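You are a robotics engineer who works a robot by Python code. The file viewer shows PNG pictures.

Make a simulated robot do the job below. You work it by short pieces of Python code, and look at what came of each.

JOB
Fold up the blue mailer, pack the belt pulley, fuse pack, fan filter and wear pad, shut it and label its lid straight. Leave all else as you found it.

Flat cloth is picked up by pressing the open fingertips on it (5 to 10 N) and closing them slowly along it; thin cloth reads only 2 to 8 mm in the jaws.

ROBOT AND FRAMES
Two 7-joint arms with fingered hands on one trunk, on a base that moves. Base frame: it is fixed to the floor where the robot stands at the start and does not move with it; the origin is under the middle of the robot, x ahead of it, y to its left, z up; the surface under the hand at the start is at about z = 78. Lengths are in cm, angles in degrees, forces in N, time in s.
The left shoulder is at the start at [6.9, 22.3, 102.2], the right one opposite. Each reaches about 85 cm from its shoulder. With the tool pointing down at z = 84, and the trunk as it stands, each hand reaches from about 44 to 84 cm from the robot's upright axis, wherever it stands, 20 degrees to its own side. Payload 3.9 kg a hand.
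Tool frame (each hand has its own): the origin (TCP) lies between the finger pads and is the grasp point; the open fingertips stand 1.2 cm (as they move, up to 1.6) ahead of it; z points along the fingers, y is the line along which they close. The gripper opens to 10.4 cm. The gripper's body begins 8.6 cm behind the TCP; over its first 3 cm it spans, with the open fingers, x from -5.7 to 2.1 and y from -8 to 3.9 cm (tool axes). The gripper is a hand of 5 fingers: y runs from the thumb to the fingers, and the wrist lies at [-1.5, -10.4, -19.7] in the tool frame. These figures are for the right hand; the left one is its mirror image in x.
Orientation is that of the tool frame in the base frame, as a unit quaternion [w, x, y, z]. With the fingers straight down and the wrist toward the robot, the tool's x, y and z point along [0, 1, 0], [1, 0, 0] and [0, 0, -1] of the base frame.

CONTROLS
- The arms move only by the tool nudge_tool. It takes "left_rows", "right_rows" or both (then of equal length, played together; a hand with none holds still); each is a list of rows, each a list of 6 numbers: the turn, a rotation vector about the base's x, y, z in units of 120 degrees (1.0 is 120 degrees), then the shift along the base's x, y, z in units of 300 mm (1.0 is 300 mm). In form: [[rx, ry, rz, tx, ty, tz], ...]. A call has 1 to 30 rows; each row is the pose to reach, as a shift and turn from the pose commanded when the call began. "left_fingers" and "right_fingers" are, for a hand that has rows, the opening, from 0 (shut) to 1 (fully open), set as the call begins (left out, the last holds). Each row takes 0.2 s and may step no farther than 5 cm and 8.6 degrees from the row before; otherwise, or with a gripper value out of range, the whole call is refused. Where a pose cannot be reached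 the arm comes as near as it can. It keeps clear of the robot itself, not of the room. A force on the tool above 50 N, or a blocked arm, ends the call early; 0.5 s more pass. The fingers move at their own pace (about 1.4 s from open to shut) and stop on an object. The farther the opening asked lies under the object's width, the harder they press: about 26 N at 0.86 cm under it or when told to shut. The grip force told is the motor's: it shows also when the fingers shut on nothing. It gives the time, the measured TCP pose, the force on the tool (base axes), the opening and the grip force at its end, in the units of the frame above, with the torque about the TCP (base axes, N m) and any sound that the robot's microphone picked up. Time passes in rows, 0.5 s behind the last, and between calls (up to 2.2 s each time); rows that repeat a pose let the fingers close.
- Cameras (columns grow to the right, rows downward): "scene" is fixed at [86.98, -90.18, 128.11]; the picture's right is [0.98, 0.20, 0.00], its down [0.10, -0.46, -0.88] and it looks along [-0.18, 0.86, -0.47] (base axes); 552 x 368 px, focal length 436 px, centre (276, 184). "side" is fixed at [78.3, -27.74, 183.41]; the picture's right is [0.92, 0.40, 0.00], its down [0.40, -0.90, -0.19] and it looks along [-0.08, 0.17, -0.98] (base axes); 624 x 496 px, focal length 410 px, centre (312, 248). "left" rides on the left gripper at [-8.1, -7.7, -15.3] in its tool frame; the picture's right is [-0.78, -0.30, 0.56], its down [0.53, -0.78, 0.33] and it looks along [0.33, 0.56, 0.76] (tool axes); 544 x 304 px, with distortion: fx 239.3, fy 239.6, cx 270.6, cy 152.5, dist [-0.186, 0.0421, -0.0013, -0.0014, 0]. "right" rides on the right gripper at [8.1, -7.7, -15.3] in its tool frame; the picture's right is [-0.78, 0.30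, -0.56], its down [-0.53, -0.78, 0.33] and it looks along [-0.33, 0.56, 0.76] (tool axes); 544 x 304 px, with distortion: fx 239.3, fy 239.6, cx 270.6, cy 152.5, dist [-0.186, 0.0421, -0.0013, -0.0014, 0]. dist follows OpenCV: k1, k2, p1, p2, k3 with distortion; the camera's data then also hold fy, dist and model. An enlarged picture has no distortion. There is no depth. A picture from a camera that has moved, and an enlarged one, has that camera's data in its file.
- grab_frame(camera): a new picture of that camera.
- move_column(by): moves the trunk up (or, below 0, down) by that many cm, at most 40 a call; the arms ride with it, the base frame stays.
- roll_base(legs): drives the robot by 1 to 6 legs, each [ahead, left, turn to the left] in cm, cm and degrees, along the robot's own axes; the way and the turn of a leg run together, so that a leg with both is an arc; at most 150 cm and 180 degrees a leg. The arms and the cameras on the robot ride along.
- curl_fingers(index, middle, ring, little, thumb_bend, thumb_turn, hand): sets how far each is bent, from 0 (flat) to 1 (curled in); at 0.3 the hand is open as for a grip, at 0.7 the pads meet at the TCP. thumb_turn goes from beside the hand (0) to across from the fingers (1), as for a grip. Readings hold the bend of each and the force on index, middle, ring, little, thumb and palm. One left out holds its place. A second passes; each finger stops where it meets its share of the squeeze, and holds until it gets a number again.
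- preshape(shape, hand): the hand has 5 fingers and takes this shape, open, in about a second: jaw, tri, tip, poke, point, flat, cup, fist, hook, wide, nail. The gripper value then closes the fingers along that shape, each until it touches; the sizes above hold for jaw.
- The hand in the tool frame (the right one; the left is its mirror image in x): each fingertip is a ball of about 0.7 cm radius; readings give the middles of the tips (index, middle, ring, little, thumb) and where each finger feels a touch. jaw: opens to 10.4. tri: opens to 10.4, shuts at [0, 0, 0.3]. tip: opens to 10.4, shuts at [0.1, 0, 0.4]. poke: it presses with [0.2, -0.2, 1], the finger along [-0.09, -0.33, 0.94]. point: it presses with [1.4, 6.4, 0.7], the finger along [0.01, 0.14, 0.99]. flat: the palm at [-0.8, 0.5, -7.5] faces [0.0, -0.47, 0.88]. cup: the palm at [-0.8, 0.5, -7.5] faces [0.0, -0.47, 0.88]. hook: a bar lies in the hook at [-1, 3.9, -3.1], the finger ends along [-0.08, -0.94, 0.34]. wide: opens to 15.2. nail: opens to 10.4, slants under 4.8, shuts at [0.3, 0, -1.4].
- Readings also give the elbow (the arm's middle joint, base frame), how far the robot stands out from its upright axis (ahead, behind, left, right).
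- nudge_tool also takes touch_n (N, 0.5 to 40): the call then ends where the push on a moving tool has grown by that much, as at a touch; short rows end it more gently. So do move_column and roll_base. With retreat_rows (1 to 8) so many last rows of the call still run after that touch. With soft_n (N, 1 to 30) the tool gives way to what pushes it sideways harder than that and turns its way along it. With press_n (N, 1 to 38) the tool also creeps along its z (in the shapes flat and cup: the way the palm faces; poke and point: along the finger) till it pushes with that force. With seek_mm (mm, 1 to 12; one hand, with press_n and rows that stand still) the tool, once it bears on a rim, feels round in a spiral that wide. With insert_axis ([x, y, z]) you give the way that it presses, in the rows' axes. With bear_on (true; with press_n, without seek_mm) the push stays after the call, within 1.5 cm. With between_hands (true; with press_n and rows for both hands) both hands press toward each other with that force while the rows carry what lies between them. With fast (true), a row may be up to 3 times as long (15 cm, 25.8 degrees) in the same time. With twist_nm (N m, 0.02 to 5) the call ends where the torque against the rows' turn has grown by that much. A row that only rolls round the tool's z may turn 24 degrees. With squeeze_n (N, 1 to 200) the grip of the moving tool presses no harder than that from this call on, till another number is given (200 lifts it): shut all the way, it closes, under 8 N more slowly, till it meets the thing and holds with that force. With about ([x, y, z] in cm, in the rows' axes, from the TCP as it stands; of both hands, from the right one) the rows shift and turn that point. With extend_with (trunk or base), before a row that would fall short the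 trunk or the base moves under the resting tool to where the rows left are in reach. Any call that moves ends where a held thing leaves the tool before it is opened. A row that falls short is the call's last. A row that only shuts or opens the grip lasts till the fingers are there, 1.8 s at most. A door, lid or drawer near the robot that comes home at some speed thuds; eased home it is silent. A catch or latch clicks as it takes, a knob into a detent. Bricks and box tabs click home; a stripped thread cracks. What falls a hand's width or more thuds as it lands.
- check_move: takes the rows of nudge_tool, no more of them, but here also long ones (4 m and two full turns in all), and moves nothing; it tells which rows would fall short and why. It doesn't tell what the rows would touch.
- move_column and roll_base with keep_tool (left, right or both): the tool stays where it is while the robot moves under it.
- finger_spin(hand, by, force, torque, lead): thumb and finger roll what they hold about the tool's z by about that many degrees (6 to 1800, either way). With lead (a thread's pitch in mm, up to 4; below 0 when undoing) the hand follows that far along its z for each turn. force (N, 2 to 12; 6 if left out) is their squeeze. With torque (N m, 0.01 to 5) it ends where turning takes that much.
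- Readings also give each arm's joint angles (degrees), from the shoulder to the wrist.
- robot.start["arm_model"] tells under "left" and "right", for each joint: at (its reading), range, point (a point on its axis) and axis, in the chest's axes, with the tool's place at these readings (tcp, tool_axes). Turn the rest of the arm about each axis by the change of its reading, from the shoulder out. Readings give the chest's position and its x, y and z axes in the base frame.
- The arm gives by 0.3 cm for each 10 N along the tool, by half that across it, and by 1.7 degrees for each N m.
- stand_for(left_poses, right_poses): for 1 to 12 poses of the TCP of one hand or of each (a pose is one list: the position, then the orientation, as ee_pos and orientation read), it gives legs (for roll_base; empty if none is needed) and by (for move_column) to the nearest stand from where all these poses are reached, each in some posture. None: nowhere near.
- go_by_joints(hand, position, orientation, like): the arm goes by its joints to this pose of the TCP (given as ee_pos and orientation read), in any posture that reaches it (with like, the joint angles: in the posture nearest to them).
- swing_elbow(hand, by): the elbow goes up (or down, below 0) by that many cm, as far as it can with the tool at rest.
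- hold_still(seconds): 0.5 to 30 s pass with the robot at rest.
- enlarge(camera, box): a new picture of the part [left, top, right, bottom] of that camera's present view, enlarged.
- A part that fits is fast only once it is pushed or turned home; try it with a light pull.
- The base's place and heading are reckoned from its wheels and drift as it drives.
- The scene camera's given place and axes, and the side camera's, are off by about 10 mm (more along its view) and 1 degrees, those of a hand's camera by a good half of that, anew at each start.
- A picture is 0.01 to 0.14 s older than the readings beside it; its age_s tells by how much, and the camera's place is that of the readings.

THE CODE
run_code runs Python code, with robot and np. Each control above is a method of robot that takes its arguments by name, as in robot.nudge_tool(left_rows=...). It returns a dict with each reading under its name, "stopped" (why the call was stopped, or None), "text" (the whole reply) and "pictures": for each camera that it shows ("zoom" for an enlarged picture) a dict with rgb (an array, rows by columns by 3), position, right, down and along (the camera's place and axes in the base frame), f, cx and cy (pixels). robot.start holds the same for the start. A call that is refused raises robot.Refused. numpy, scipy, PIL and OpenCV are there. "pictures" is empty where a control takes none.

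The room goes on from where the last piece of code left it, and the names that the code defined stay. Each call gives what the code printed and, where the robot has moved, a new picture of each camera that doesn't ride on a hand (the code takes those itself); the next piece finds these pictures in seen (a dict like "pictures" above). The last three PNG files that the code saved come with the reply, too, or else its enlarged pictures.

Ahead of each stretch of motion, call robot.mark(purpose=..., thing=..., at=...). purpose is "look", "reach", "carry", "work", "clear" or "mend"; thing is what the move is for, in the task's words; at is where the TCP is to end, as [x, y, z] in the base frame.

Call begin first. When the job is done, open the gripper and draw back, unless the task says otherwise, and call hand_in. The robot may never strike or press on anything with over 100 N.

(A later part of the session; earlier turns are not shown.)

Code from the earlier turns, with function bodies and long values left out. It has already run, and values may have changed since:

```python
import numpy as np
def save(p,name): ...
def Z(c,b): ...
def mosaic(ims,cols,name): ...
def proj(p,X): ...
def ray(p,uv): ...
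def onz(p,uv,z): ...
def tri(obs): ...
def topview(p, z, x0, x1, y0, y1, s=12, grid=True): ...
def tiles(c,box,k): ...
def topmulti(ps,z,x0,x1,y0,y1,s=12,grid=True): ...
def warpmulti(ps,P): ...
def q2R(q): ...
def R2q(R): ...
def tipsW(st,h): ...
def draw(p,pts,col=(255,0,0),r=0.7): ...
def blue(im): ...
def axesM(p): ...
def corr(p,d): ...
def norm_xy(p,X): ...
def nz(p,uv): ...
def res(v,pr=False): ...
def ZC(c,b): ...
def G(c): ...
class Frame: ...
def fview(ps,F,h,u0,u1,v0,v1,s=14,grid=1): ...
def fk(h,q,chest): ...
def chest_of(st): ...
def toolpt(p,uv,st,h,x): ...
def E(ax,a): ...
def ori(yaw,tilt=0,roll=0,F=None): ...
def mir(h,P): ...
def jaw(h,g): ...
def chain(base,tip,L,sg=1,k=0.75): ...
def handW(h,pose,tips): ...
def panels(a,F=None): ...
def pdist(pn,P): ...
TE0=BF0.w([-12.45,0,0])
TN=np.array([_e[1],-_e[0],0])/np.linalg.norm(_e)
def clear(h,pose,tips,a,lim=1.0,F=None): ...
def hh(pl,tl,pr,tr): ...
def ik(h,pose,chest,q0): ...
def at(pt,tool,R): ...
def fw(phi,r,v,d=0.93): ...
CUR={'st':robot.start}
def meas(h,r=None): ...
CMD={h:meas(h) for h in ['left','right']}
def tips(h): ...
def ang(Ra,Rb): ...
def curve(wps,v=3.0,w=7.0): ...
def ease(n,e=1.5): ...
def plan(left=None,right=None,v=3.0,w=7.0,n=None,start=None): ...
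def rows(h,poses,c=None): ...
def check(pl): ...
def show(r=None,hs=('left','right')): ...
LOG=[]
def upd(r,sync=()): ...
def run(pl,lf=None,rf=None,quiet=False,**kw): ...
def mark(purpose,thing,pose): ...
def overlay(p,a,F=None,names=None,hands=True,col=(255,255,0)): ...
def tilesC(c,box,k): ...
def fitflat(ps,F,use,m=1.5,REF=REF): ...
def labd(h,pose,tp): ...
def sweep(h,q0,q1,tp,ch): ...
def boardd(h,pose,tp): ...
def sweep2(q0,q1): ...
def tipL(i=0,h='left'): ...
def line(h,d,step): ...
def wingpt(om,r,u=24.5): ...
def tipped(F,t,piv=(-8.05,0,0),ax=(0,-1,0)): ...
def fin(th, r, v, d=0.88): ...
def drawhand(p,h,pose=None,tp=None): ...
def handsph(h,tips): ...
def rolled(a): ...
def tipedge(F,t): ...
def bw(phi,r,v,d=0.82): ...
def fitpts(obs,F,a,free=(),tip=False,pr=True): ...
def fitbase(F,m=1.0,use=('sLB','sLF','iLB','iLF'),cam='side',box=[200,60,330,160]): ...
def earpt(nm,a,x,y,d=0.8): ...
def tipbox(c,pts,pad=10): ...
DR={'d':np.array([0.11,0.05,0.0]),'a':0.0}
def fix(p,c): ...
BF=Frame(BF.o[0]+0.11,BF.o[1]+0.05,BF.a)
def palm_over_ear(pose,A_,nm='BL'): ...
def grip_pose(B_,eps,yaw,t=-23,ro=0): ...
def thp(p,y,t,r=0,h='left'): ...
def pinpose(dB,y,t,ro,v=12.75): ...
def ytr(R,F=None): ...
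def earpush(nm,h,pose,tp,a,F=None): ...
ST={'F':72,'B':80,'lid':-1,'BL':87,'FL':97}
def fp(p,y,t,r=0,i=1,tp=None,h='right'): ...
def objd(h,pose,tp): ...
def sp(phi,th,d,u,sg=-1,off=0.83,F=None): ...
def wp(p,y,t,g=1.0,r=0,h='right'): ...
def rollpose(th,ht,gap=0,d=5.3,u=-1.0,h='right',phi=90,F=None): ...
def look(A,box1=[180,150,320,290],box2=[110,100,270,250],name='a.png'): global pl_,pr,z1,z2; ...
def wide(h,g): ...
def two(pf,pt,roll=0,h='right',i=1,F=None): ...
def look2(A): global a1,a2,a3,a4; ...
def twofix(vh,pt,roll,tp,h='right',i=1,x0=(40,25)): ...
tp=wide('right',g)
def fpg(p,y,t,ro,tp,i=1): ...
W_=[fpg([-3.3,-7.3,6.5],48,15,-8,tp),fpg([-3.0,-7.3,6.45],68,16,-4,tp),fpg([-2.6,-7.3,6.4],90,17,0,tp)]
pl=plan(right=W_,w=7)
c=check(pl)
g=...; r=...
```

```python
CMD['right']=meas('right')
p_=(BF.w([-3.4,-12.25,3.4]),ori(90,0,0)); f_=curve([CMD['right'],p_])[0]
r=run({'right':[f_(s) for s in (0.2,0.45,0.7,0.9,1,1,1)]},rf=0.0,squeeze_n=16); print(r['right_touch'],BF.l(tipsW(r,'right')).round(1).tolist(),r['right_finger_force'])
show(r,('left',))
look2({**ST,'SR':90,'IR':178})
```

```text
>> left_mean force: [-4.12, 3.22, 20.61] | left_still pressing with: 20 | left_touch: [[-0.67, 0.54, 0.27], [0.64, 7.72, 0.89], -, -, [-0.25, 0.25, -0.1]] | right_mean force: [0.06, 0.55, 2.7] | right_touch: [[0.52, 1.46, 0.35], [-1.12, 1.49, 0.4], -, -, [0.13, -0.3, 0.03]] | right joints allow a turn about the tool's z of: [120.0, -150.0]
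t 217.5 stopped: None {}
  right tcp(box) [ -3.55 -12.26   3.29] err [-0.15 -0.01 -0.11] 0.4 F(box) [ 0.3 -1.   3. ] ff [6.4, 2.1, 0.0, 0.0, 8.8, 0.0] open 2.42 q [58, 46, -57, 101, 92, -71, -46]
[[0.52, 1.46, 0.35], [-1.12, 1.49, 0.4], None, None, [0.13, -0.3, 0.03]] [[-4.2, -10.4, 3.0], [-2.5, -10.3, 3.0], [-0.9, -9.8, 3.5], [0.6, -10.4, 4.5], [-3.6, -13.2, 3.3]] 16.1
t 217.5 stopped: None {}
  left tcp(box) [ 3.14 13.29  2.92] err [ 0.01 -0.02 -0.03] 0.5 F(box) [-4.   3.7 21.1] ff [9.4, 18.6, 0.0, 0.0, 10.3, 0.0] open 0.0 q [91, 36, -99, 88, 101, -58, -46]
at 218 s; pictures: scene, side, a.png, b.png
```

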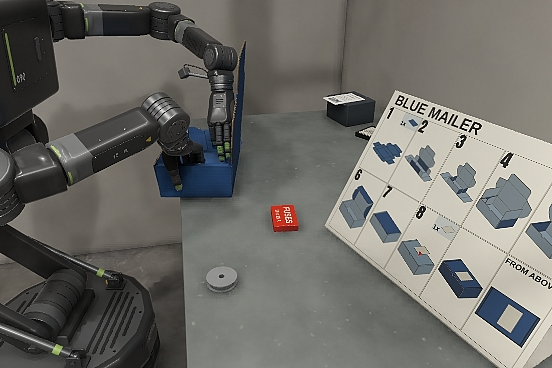

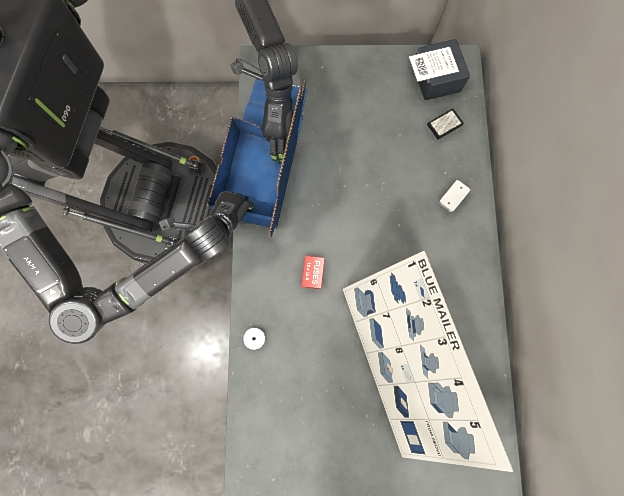

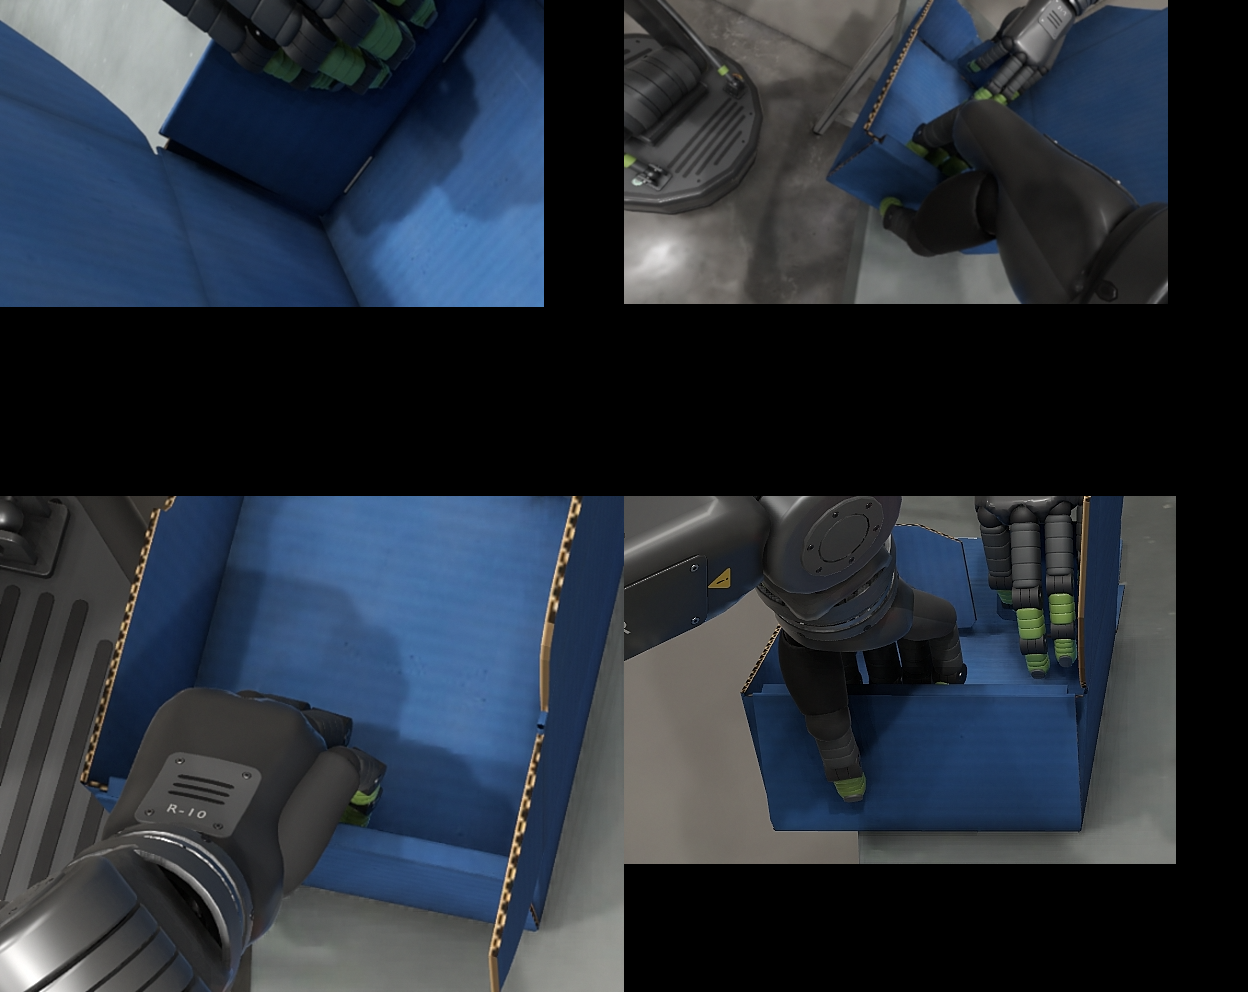

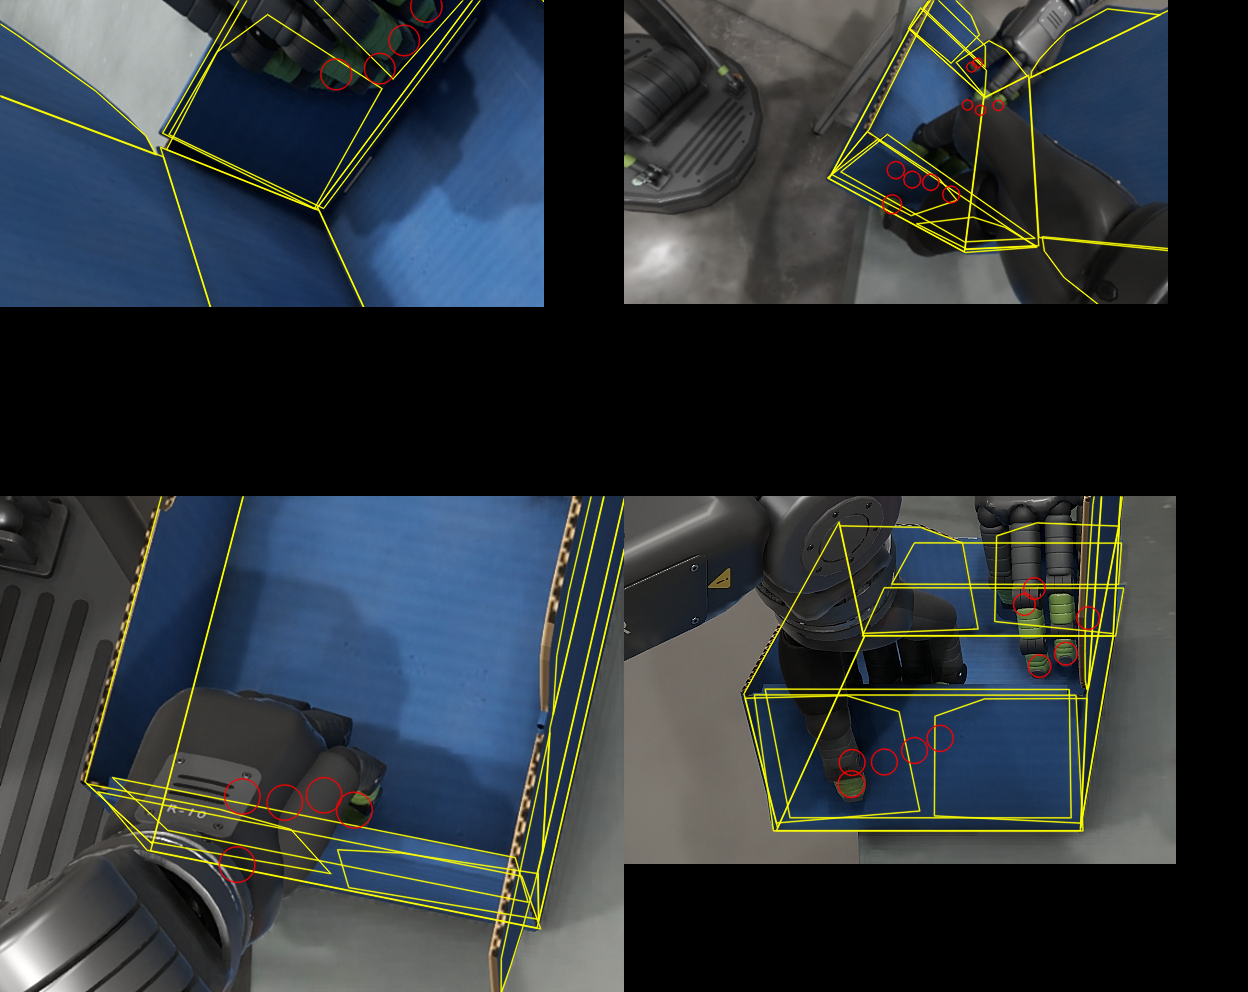

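```python
p_=(BF.w([-3.4,-12.65,3.5]),ori(90,0,0)); f_=curve([CMD['right'],p_])[0]
mark('work','blue mailer (press the right inner wall out until its tabs drop in)',p_)
r=run({'right':[f_(s) for s in (0.4,0.8,1,1,1)]},rf=0.0,squeeze_n=32); print(r['right_touch'],BF.l(tipsW(r,'right')).round(1).tolist(),r['right_finger_force'])
show(r,('left',)); print([k for k in r if k not in robot.start])
look2({**ST,'SR':90,'IR':178})
```

```text
>> left_mean force: [-4.75, 2.61, 20.63] | left_still pressing with: 20 | left_touch: [[-0.71, 0.43, 0.32], [0.62, 7.72, 0.87], -, -, [-0.22, 0.2, -0.14]] | right_mean force: [0.56, 0.15, 0.01] | right_touch: [[0.72, 0.98, 0.3], [-1.01, 1.05, 0.3], [-2.72, 0.99, -0.13], [-4.21, 1.1, -1.28], [0.09, 0.14, -0.01]] | right joints allow a turn about the tool's z of: [120.0, -150.0]
t 220.3 stopped: None {}
  right tcp(box) [ -3.52 -12.91   3.39] err [-0.12 -0.26 -0.11] 0.2 F(box) [ 1.9  2.4 -0.8] ff [10.8, 5.2, 1.9, 1.1, 16.6, 0.0] open 1.49 q [58, 46, -57, 101, 92, -72, -47]
[[0.72, 0.98, 0.3], [-1.01, 1.05, 0.3], [-2.72, 0.99, -0.13], [-4.21, 1.1, -1.28], [0.09, 0.14, -0.01]] [[-4.2, -11.4, 3.2], [-2.5, -11.4, 3.1], [-0.8, -11.4, 3.5], [0.7, -11.3, 4.6], [-3.6, -13.4, 3.4]] 25.1
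t 220.3 stopped: None {}
  left tcp(box) [ 3.15 13.27  2.91] err [ 0.02 -0.04 -0.04] 0.5 F(box) [-4.2  3.1 21.1] ff [9.4, 18.6, 0.0, 0.1, 10.3, 0.0] open 0.0 q [91, 36, -99, 88, 101, -58, -46]
['left_mean force', 'left_still pressing with', 'left_touch', 'right_mean force', 'right_touch', "right joints allow a turn about the tool's z of"]
at 220 s; pictures: scene, side, a.png, b.png
```

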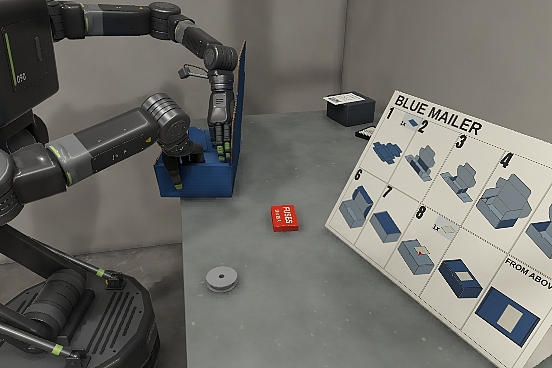

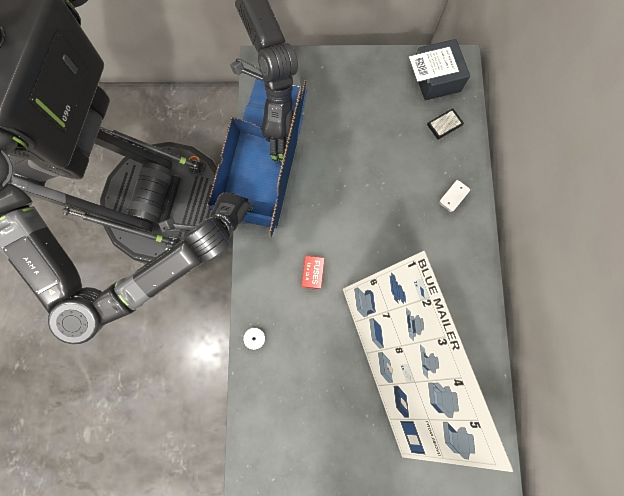

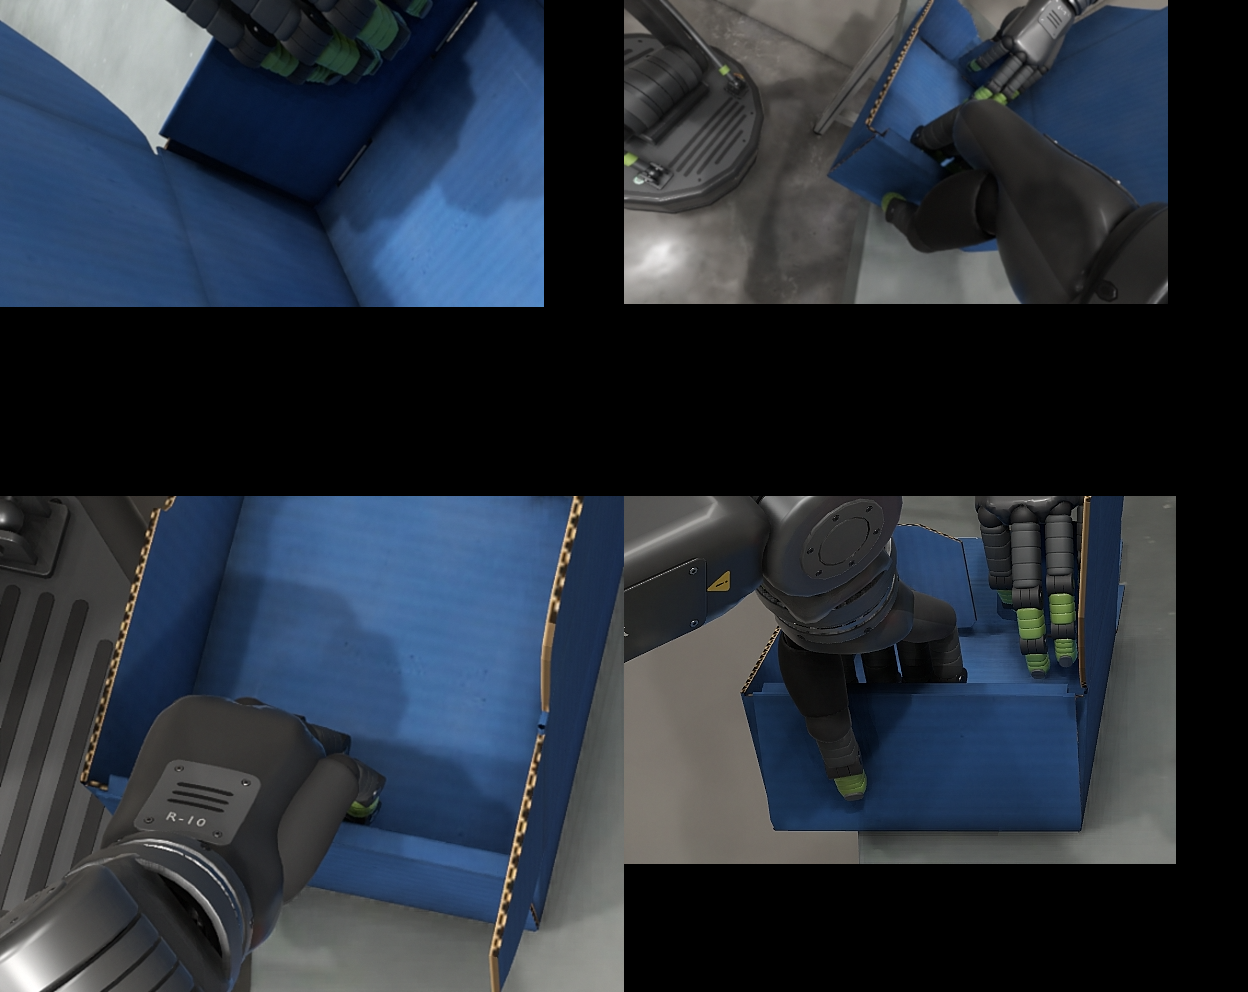

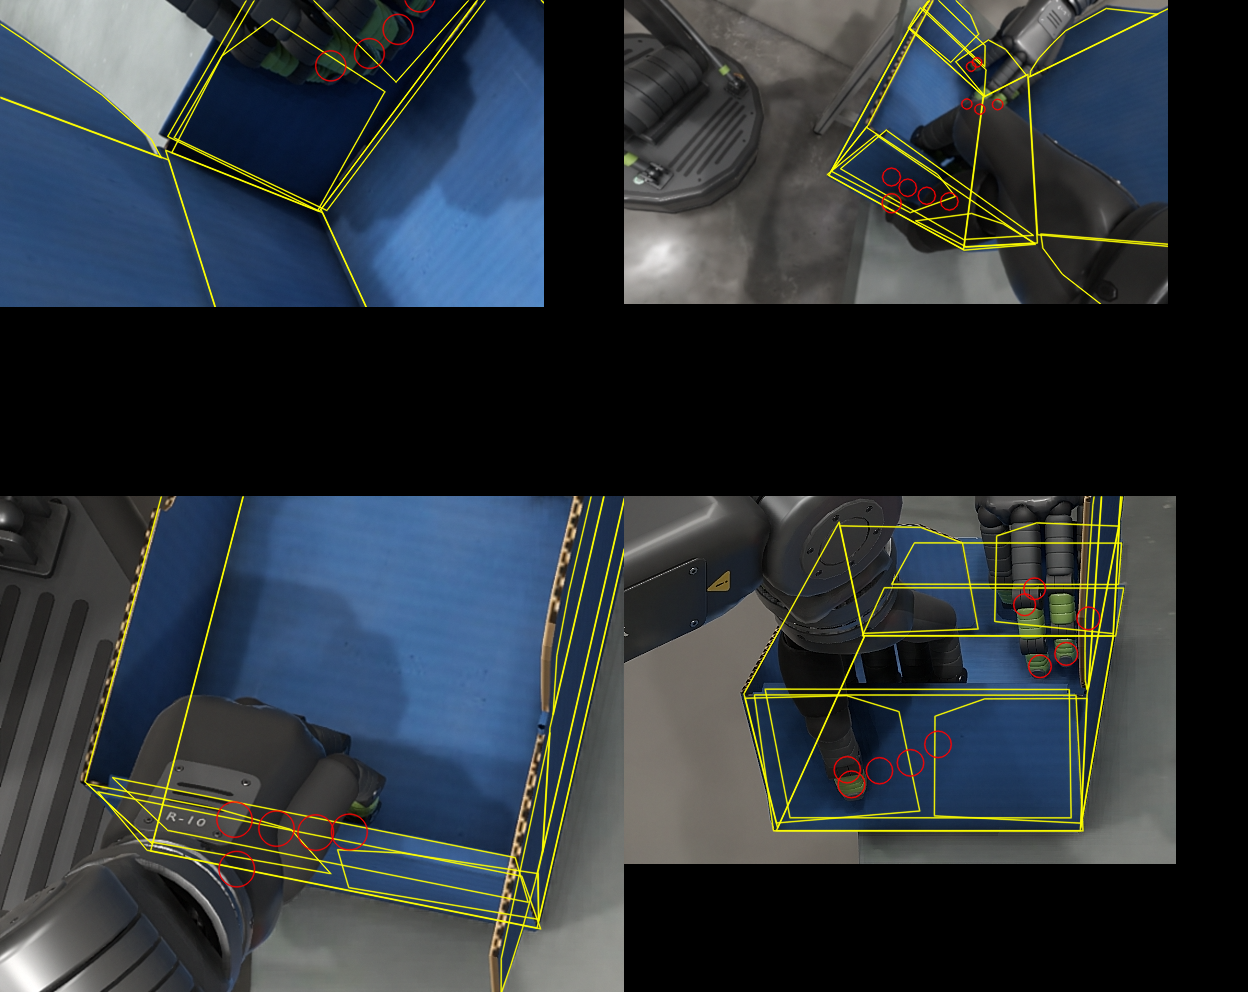

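```python
pl={'right':[CMD['right']]*6}
mark('work','blue mailer (press the right wall down so the tabs click)',(CMD['right'][0]-[0,0,0.5],))
r=run(pl,press_n=22,insert_axis=[0,0,-1]); print(r['right_touch'],BF.l(tipsW(r,'right')).round(1).tolist(),r['right_finger_force'])
show(r,('left',)); print([k for k in r if k not in robot.start]); print(r['text'][-400:])
a1=ZC('left',[150,0,230,70]); a2=ZC('right',[180,100,300,200]); a3=ZC('side',[195,185,290,245]); a4=ZC('scene',[145,140,245,205])
mosaic([a['rgb'] for a in (a1,a2,a3,a4)],2,'a.png')
```

```text
>> left_mean force: [-2.69, 2.94, 19.31] | left_still pressing with: 20 | left_touch: [[-0.74, 0.53, 0.28], [0.7, 7.88, 0.9], -, -, [-0.15, 0.21, -0.05]] | right_mean force: [-0.6, -1.63, 14.53] | right_touch: [[0.67, 1.02, 0.33], [-0.97, 1.03, 0.21], [-2.72, 1.02, -0.17], [-4.31, 1.0, -1.15], [0.11, 0.04, 0.02]] | right joints allow a turn about the tool's z of: [120.0, -150.0]
t 221.6 stopped: None {}
  right tcp(box) [ -3.55 -12.7    3.02] err [0. 0. 0.] 0.0 F(box) [-1.6 -2.1 22.3] ff [12.8, 6.0, 1.7, 2.4, 25.5, 0.1] open 1.42 q [57, 46, -57, 100, 92, -71, -48]
[[0.67, 1.02, 0.33], [-0.97, 1.03, 0.21], [-2.72, 1.02, -0.17], [-4.31, 1.0, -1.15], [0.11, 0.04, 0.02]] [[-4.1, -11.3, 2.7], [-2.5, -11.1, 2.8], [-0.8, -11.2, 3.1], [0.7, -11.2, 4.3], [-3.6, -13.2, 3.0]] 26.4
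t 221.6 stopped: None {}
  left tcp(box) [ 3.1  13.28  2.92] err [-0.03 -0.02 -0.03] 0.5 F(box) [-1.5  4.1 19.8] ff [9.3, 17.6, 0.0, 0.1, 10.3, 0.0] open 0.0 q [91, 36, -99, 88, 101, -58, -46]
['left_mean force', 'left_still pressing with', 'left_touch', 'right_mean force', 'right_touch', "right joints allow a turn about the tool's z of"]
: [57.3, 45.7, -57.0, 100.5, 92.3, -71.4, -47.8]
right_elbow: [33.31, -43.91, 97.16]
right joints allow a turn about the tool's z of: [120.0, -150.0]
trunk travel left (down, up): [-23.2, 15.9]
robot x, y, heading: [1.31, -5.25, 11.8]
stands out: [55.9, 40.3, 47.3, 52.5]
chest position: [0.42, -5.22, 111.66]
chest axes: [[0.974, 0.2081, -0.0895], [-0.209, 0.9779, -0.0002], [0.0875, 0.0189, 0.996]]
at 222 s; pictures: scene, side, a.png
```

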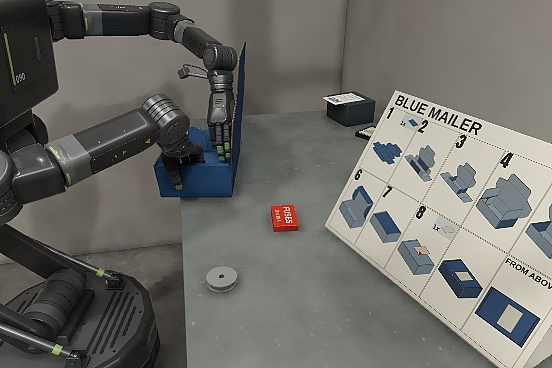

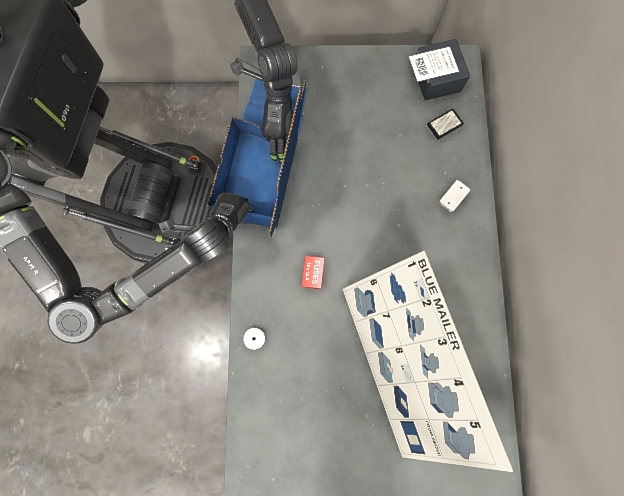

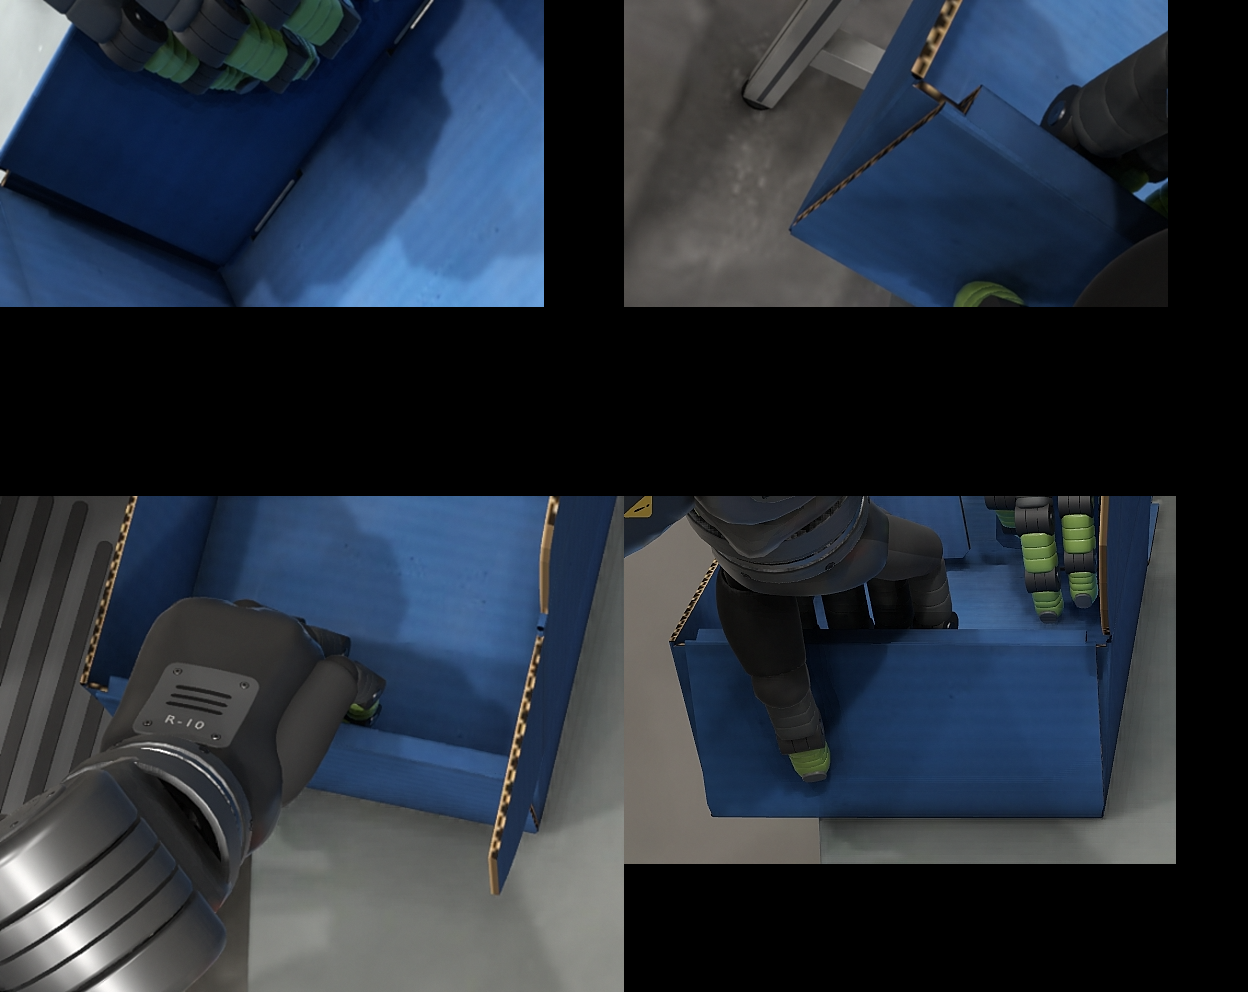

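```python
a1=ZC('left',[170,30,215,65]); a2=ZC('left',[135,25,180,60]); a3=ZC('right',[225,100,285,145]); a4=ZC('scene',[148,155,178,180])
mosaic([a['rgb'] for a in (a1,a2,a3,a4)],2,'a.png')
a5=ZC('scene',[215,155,245,180]); a6=ZC('side',[245,205,290,240]); a7=ZC('side',[200,195,245,230])
mosaic([a['rgb'] for a in (a5,a6,a7)],2,'b.png')
print([l for l in LOG[-8:] if 'click' in l or 'sound' in l or 'heard' in l])
```

```text
[]
at 222 s; pictures: a.png, b.png
```

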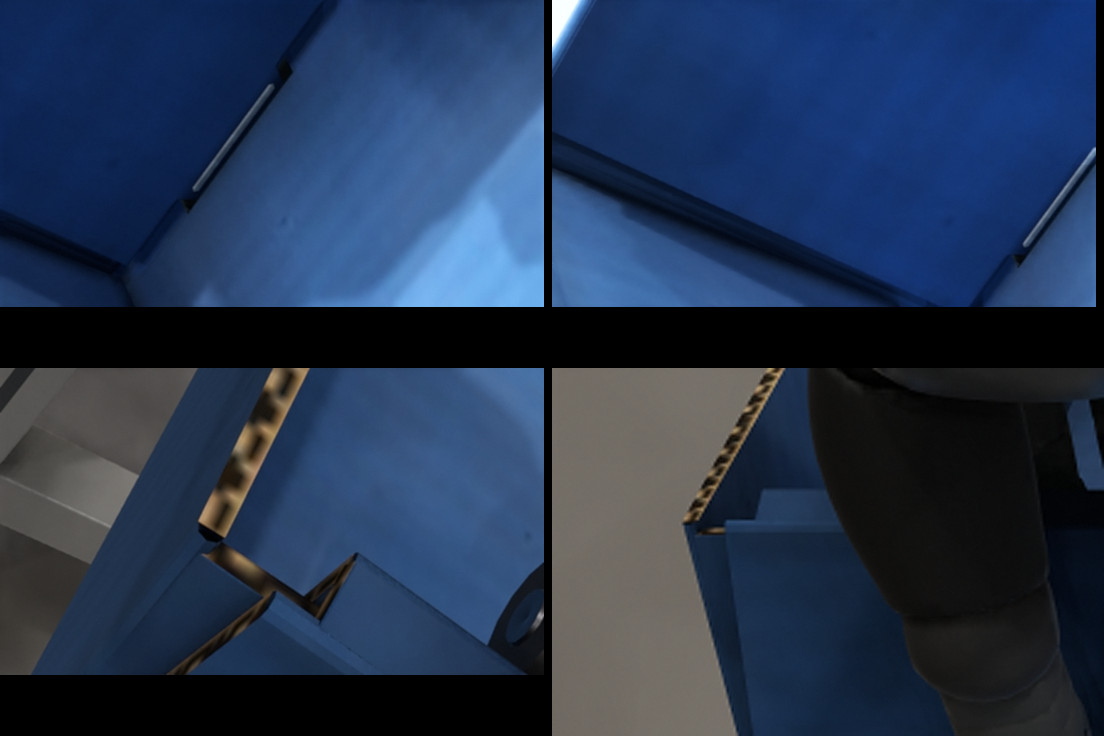

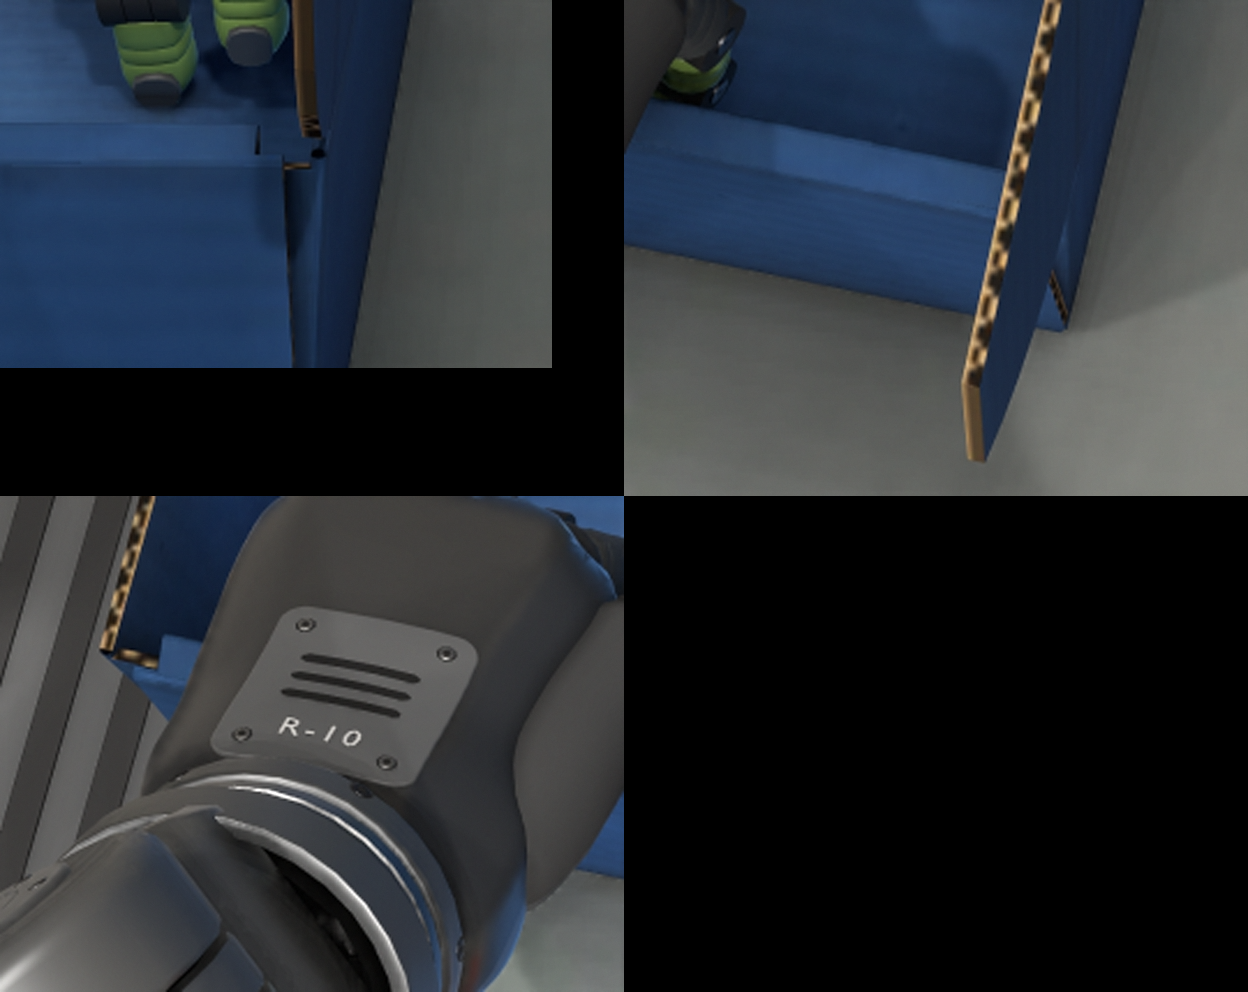

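```python
CMD['right']=meas('right'); m=CMD['right']
tg=at(m[0]+m[1]@[0,0.5,0.2]+BF.R@[0,-0.2,0],[0,0.5,0.2],m[1]@E('x',0)); tg=at(m[0]+m[1]@[0,0.5,0.2]+BF.R@[0,-0.2,0],[0,0.5,0.2],ori(90,12,0))
print(ytr(m[1]))
f_=curve([m,tg])[0]; pl={'right':[f_(s) for s in (0.3,0.65,0.9,1,1,1,1,1,1,1)]}
mark('work','blue mailer (press the top of the right wall down so the tabs click)',(tg[0]-[0,0,1.5],))
r=run(pl,rf=0.0,squeeze_n=8,press_n=26,insert_axis=[0,0,-1]); print(r['right_touch'],BF.l(tipsW(r,'right')).round(1).tolist(),r['right_finger_force'],ytr(meas('right')[1]))
show(r,('left',)); print([k for k in r if k not in robot.start])
a1=ZC('left',[170,0,240,70]); a2=G('right'); a3=ZC('side',[195,185,290,245]); a4=ZC('scene',[145,140,245,205])
mosaic([a['rgb'] for a in (a1,a2,a3,a4)],2,'a.png')
```

```text
[90.2  0.4 -0.4]
  >> left_mean force: [-1.36, 2.74, 19.53] | left_still pressing with: 20 | left_touch: [[-0.71, 0.49, 0.28], [0.75, 7.9, 0.84], -, -, [-0.14, 0.25, -0.03]] | right_mean force: [-1.25, 4.95, 19.62] | right_touch: [[0.67, 0.91, 0.24], [-1.04, 0.87, 0.19], [-2.72, 0.99, -0.12], [-4.91, 2.13, -6.17], [0.1, 0.01, 0.32]] | right joints allow a turn about the tool's z of: [190.0, -140.0] | heard: click, click
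t 224.1 stopped: None {'heard': 'click, click'}
  right tcp(box) [ -3.3  -12.69   1.54] err [0. 0. 0.] 0.0 F(box) [ 1.1  5.3 21.1] ff [4.0, 1.1, 0.8, 12.3, 6.5, 0.0] open 1.5 q [50, 48, -52, 97, 102, -66, -61]
[[0.67, 0.91, 0.24], [-1.04, 0.87, 0.19], [-2.72, 0.99, -0.12], [-4.91, 2.13, -6.17], [0.1, 0.01, 0.32]] [[-4.0, -11.3, 1.4], [-2.2, -11.2, 1.6], [-0.6, -11.2, 1.9], [1.0, -10.8, 3.3], [-3.4, -13.2, 1.3]] 7.7 [90.6 11.5 -1.1]
t 224.1 stopped: None {'heard': 'click, click'}
  left tcp(box) [ 2.97 13.39  2.93] err [-0.16  0.09 -0.02] 0.6 F(box) [-0.9  3.8 20.9] ff [9.6, 17.5, 0.1, 0.0, 10.4, 0.1] open 0.0 q [90, 36, -99, 88, 101, -58, -46]
['left_mean force', 'left_still pressing with', 'left_touch', 'right_mean force', 'right_touch', "right joints allow a turn about the tool's z of", 'heard']
at 224 s; pictures: scene, side, a.png
```

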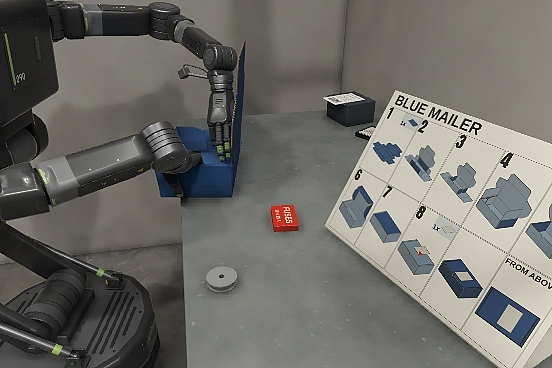

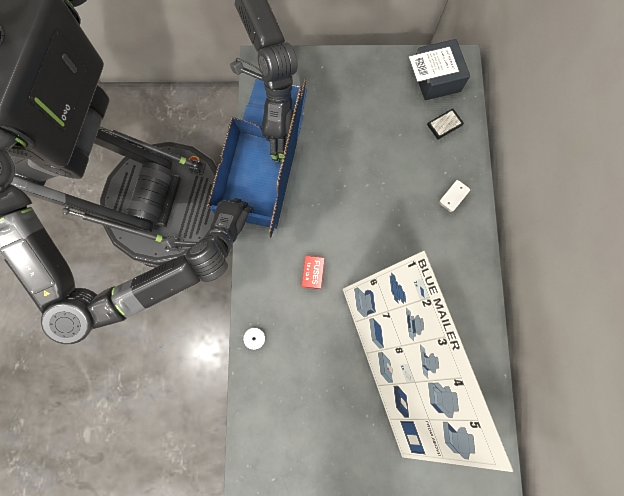

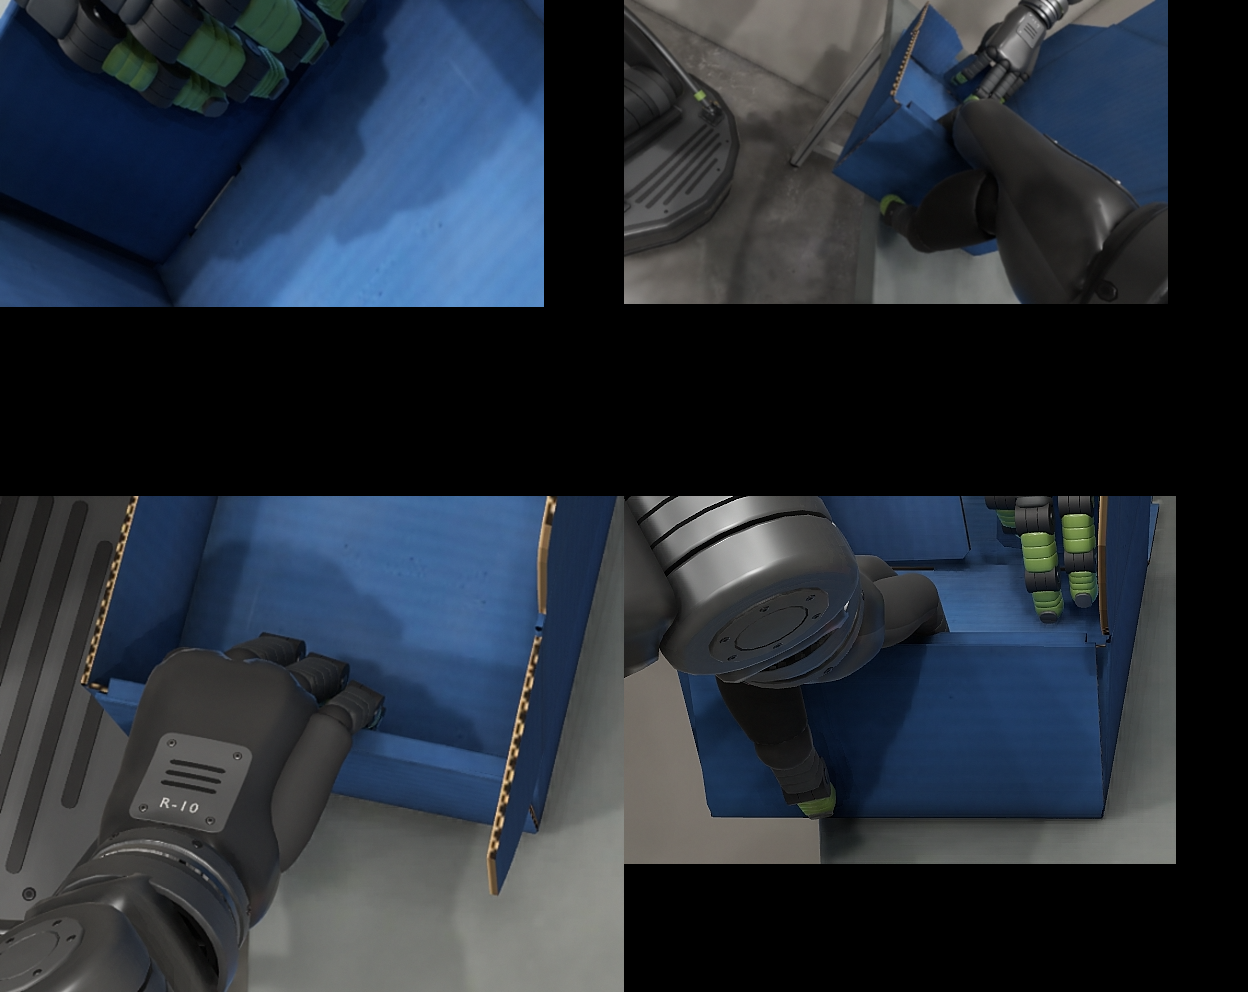

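```python
ST={'F':84,'B':85,'lid':-1,'BL':87,'FL':97,'BR':90,'FR':90,'SR':90,'IR':180}
ch=chest_of(CUR['st'])
def swung(da,sh=(0,0),piv=(-3.3,-12.3,0)):
    P=BF.w(piv); o=P+E('z',da)@(BF.o-P)+BF.R@[sh[0],sh[1],0]; return Frame(o[0],o[1],BF.a+da)
def edge_u(F,v):
    a=(F.w([0,v,0])-TE0)@TN; return -a/(F.R[:,0]@TN)
def leftseq(F):
    T=wide('left',1); out=[]
    for p,y,t in [([-4.2,16.5,6],-90,3),([-6.5,24,5],-78,16),([-7.8,31.6,-2.2],-67,40),([-5.4,27.4,-2],-67,41),(sp(52,32,5.3,-3.6,1),-79,40),(sp(87,50,5.3,-1.6,1),-90,36),(sp(87,90,5.3,-1.6,1),-90,28),([-1.5,4,3],-90,0)]:
        out.append(at(F.w(p),T[1],ori(y,t,0,F)))
    return out
for da,sh in [(15,(0,0)),(18,(2,0)),(18,(2,-6)),(12,(-2,-6))]:
    F=swung(da,sh); print(da,sh,F.o.round(1),'edge u at v=-12.6,0,12.6,29:',[round(edge_u(F,v),1) for v in (-12.6,0,12.6,29)])
    q=np.array(CUR['st']['left_joint angles'])
    for p_ in leftseq(F):
        q,er=ik('left',p_,ch,q); print('   ',q.round(),round(er,2),fk('left',q,ch)[2][3].round(0))
print(DR)
```

```text
15 (0, 0) [44.3  3.4 78. ] edge u at v=-12.6,0,12.6,29: [np.float64(-3.9), np.float64(-3.2), np.float64(-2.5), np.float64(-1.6)]
    [  86.   80. -102.  128.  100.  -40.  -38.] 0.0 [  0.  50. 110.]
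    [  92.  101. -124.  130.  126.  -25.  -77.] 0.0 [-12.  48. 110.]
    [ 102.  113. -147.  116.  164.  -33. -126.] 7.04 [-18.  45. 108.]
    [ 103.  105. -147.  121.  164.  -24. -121.] 8.49 [-14.  47. 109.]
    [ 118.   98. -147.  128.  164.  -25. -109.] 2.35 [-10.  49. 108.]
    [ 61.  73. -83. 118. 156. -25. -96.] 0.01 [  3.  49. 105.]
    [ 75.  68. -98. 118. 141. -19. -79.] 0.0 [  6.  49. 106.]
    [  85.   53. -101.  118.   81.  -40.  -10.] 0.0 [ 15.  46. 107.]
18 (2, 0) [45.6  3.6 78. ] edge u at v=-12.6,0,12.6,29: [np.float64(-5.9), np.float64(-4.5), np.float64(-3.2), np.float64(-1.4)]
    [  86.   79. -102.  130.   95.  -38.  -31.] 0.0 [  0.  50. 110.]
    [  92.  101. -125.  132.  120.  -20.  -69.] 0.0 [-12.  48. 110.]
    [ 102.  114. -147.  119.  164.  -30. -126.] 7.36 [-19.  45. 108.]
    [ 103.  106. -147.  123.  164.  -20. -120.] 8.83 [-15.  47. 109.]
    [ 117.   98. -147.  130.  164.  -20. -109.] 2.54 [-10.  49. 108.]
    [ 60.  72. -83. 119. 155. -21. -95.] 0.01 [  3.  49. 105.]
    [  78.   67. -102.  119.  141.  -15.  -78.] 0.0 [  7.  49. 107.]
    [  86.   52. -103.  118.   78.  -38.   -5.] 0.0 [ 15.  46. 108.]
18 (2, -6) [46.9 -2.2 78. ] edge u at v=-12.6,0,12.6,29: [np.float64(-4.7), np.float64(-3.3), np.float64(-1.9), np.float64(-0.1)]
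    [ 82.  69. -98. 132.  79. -39. -10.] 0.0 [  6.  49. 108.]
    [  72.   91. -110.  139.   70.  -11.  -16.] 0.0 [ -6.  50. 110.]
    [  46.   79. -122.  111.   59.   51.  -20.] 0.0 [ -3.  50. 105.]
    [  48.   74. -118.  112.   65.   47.  -23.] 0.0 [ -1.  49. 103.]
    [  73.   82. -113.  131.   51.   17.    3.] 0.0 [ -2.  50. 108.]
    [  94.   60. -123.  121.   48.   12.   19.] 0.0 [ 11.  48. 110.]
    [  93.   55. -121.  120.   50.    2.   20.] 0.0 [ 14.  47. 109.]
    [ 105.   34. -126.  116.   70.  -23.   20.] 0.0 [ 23.  40. 115.]
12 (-2, -6) [44.3 -2.8 78. ] edge u at v=-12.6,0,12.6,29: [np.float64(-0.7), np.float64(-0.7), np.float64(-0.6), np.float64(-0.6)]
    [  85.   71. -101.  130.   90.  -39.  -25.] 0.0 [  5.  50. 109.]
    [  78.   92. -113.  134.  112.  -17.  -61.] 0.0 [ -7.  50. 110.]
    [  59.   79. -132.  106.   49.   53.   -8.] 0.0 [ -2.  50. 106.]
    [  60.   74. -129.  107.   55.   48.  -11.] 0.0 [  1.  49. 104.]
    [  92.   82. -131.  127.   29.   23.   25.] 0.0 [ -1.  50. 110.]
    [  99.   59. -130.  119.   32.   19.   35.] 0.0 [ 12.  48. 111.]
    [ 101.   53. -131.  119.   33.   10.   37.] 0.0 [ 15.  47. 112.]
    [ 110.   33. -133.  117.   79.  -17.    9.] 0.01 [ 23.  39. 117.]
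{'d': array([0.11, 0.05, 0.  ]), 'a': 0.0}
at 224 s; pictures: none, as the robot has not moved
```

```python
for h in ('left','right'): CMD[h]=meas(h)
up=lambda h,d:(CMD[h][0]+[0,0,d],CMD[h][1])
pl={'left':[up('left',0.45),up('left',0.85),up('left',0.85)],'right':[up('right',0.5),up('right',1.0),up('right',1.0)]}
Fn=swung(18,(2,0))
mark('carry','blue mailer (swing it so the left flap overhangs the edge)',(Fn.w(BF.l(CMD['right'][0])),))
r=run(pl,rf=0.0,squeeze_n=20); print(r['left_mean force'] if 'left_mean force' in r else '', r.get('right_mean force'))
for h in ('left','right'): CMD[h]=meas(h); print(BF.l(tipsW(r,h)).round(1).tolist(),ytr(CMD[h][1]))
def leg_for(F0,F1):
    x,y,hd=CUR['st']['robot x, y, heading']; d=np.radians(F1.a-F0.a); Rz=E('z',F1.a-F0.a)
    p1=F1.o+Rz@(np.array([x,y,78.])-F0.o); t=(E('z',-hd)@(p1-[x,y,78.]))[:2]
    V=np.array([[np.sin(d),np.cos(d)-1],[1-np.cos(d),np.sin(d)]])/d; return np.r_[np.linalg.solve(V,t),np.degrees(d)],p1,t
print(leg_for(BF,Fn))
```

```text
>> left_touch: [[-0.76, 0.56, 0.28], [0.59, 8.09, 0.38], -, -, [-0.2, 0.12, -0.14]] | right_touch: [[0.6, 0.93, 0.31], [-1.16, 0.85, 0.14], [-2.69, 0.99, -0.12], [-4.82, 2.12, -6.16], [0.1, 0.0, 0.23]] | left joints allow a turn about the tool's z of: [130.0, -190.0] | right joints allow a turn about the tool's z of: [190.0, -140.0]
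t 225.2 stopped: None {}
  left tcp(box) [ 2.98 13.33  2.77] err [ 0.01 -0.06 -1.01] 2.4 F(box) [-0.6  1.1  5. ] ff [10.0, 0.6, 0.0, 0.1, 10.7, 0.1] open 0.0 q [91, 35, -100, 88, 100, -60, -45]
  right tcp(box) [ -3.3  -12.96   1.59] err [-0.   -0.28 -0.95] 0.8 F(box) [-0.7  3.7  7. ] ff [9.1, 3.7, 1.8, 8.3, 16.0, 0.1] open 1.21 q [50, 48, -52, 97, 101, -66, -60]
 None
[[2.2, 12.5, 2.3], [3.8, 5.8, 1.0], [5.5, 6.1, 1.4], [6.9, 6.9, 3.4], [2.9, 13.7, 2.9]] [-93.3 -15.4   3.6]
[[-4.0, -11.5, 1.5], [-2.2, -11.5, 1.6], [-0.6, -11.5, 1.9], [1.0, -11.0, 3.4], [-3.4, -13.5, 1.3]] [90.4 11.  -0.6]
(array([ -2.12202724, -14.10192729,  18.        ]), array([  4.32154678, -19.12914992,  78.        ]), array([  0.10967357, -14.20169667]))
at 225 s; pictures: scene, side
```

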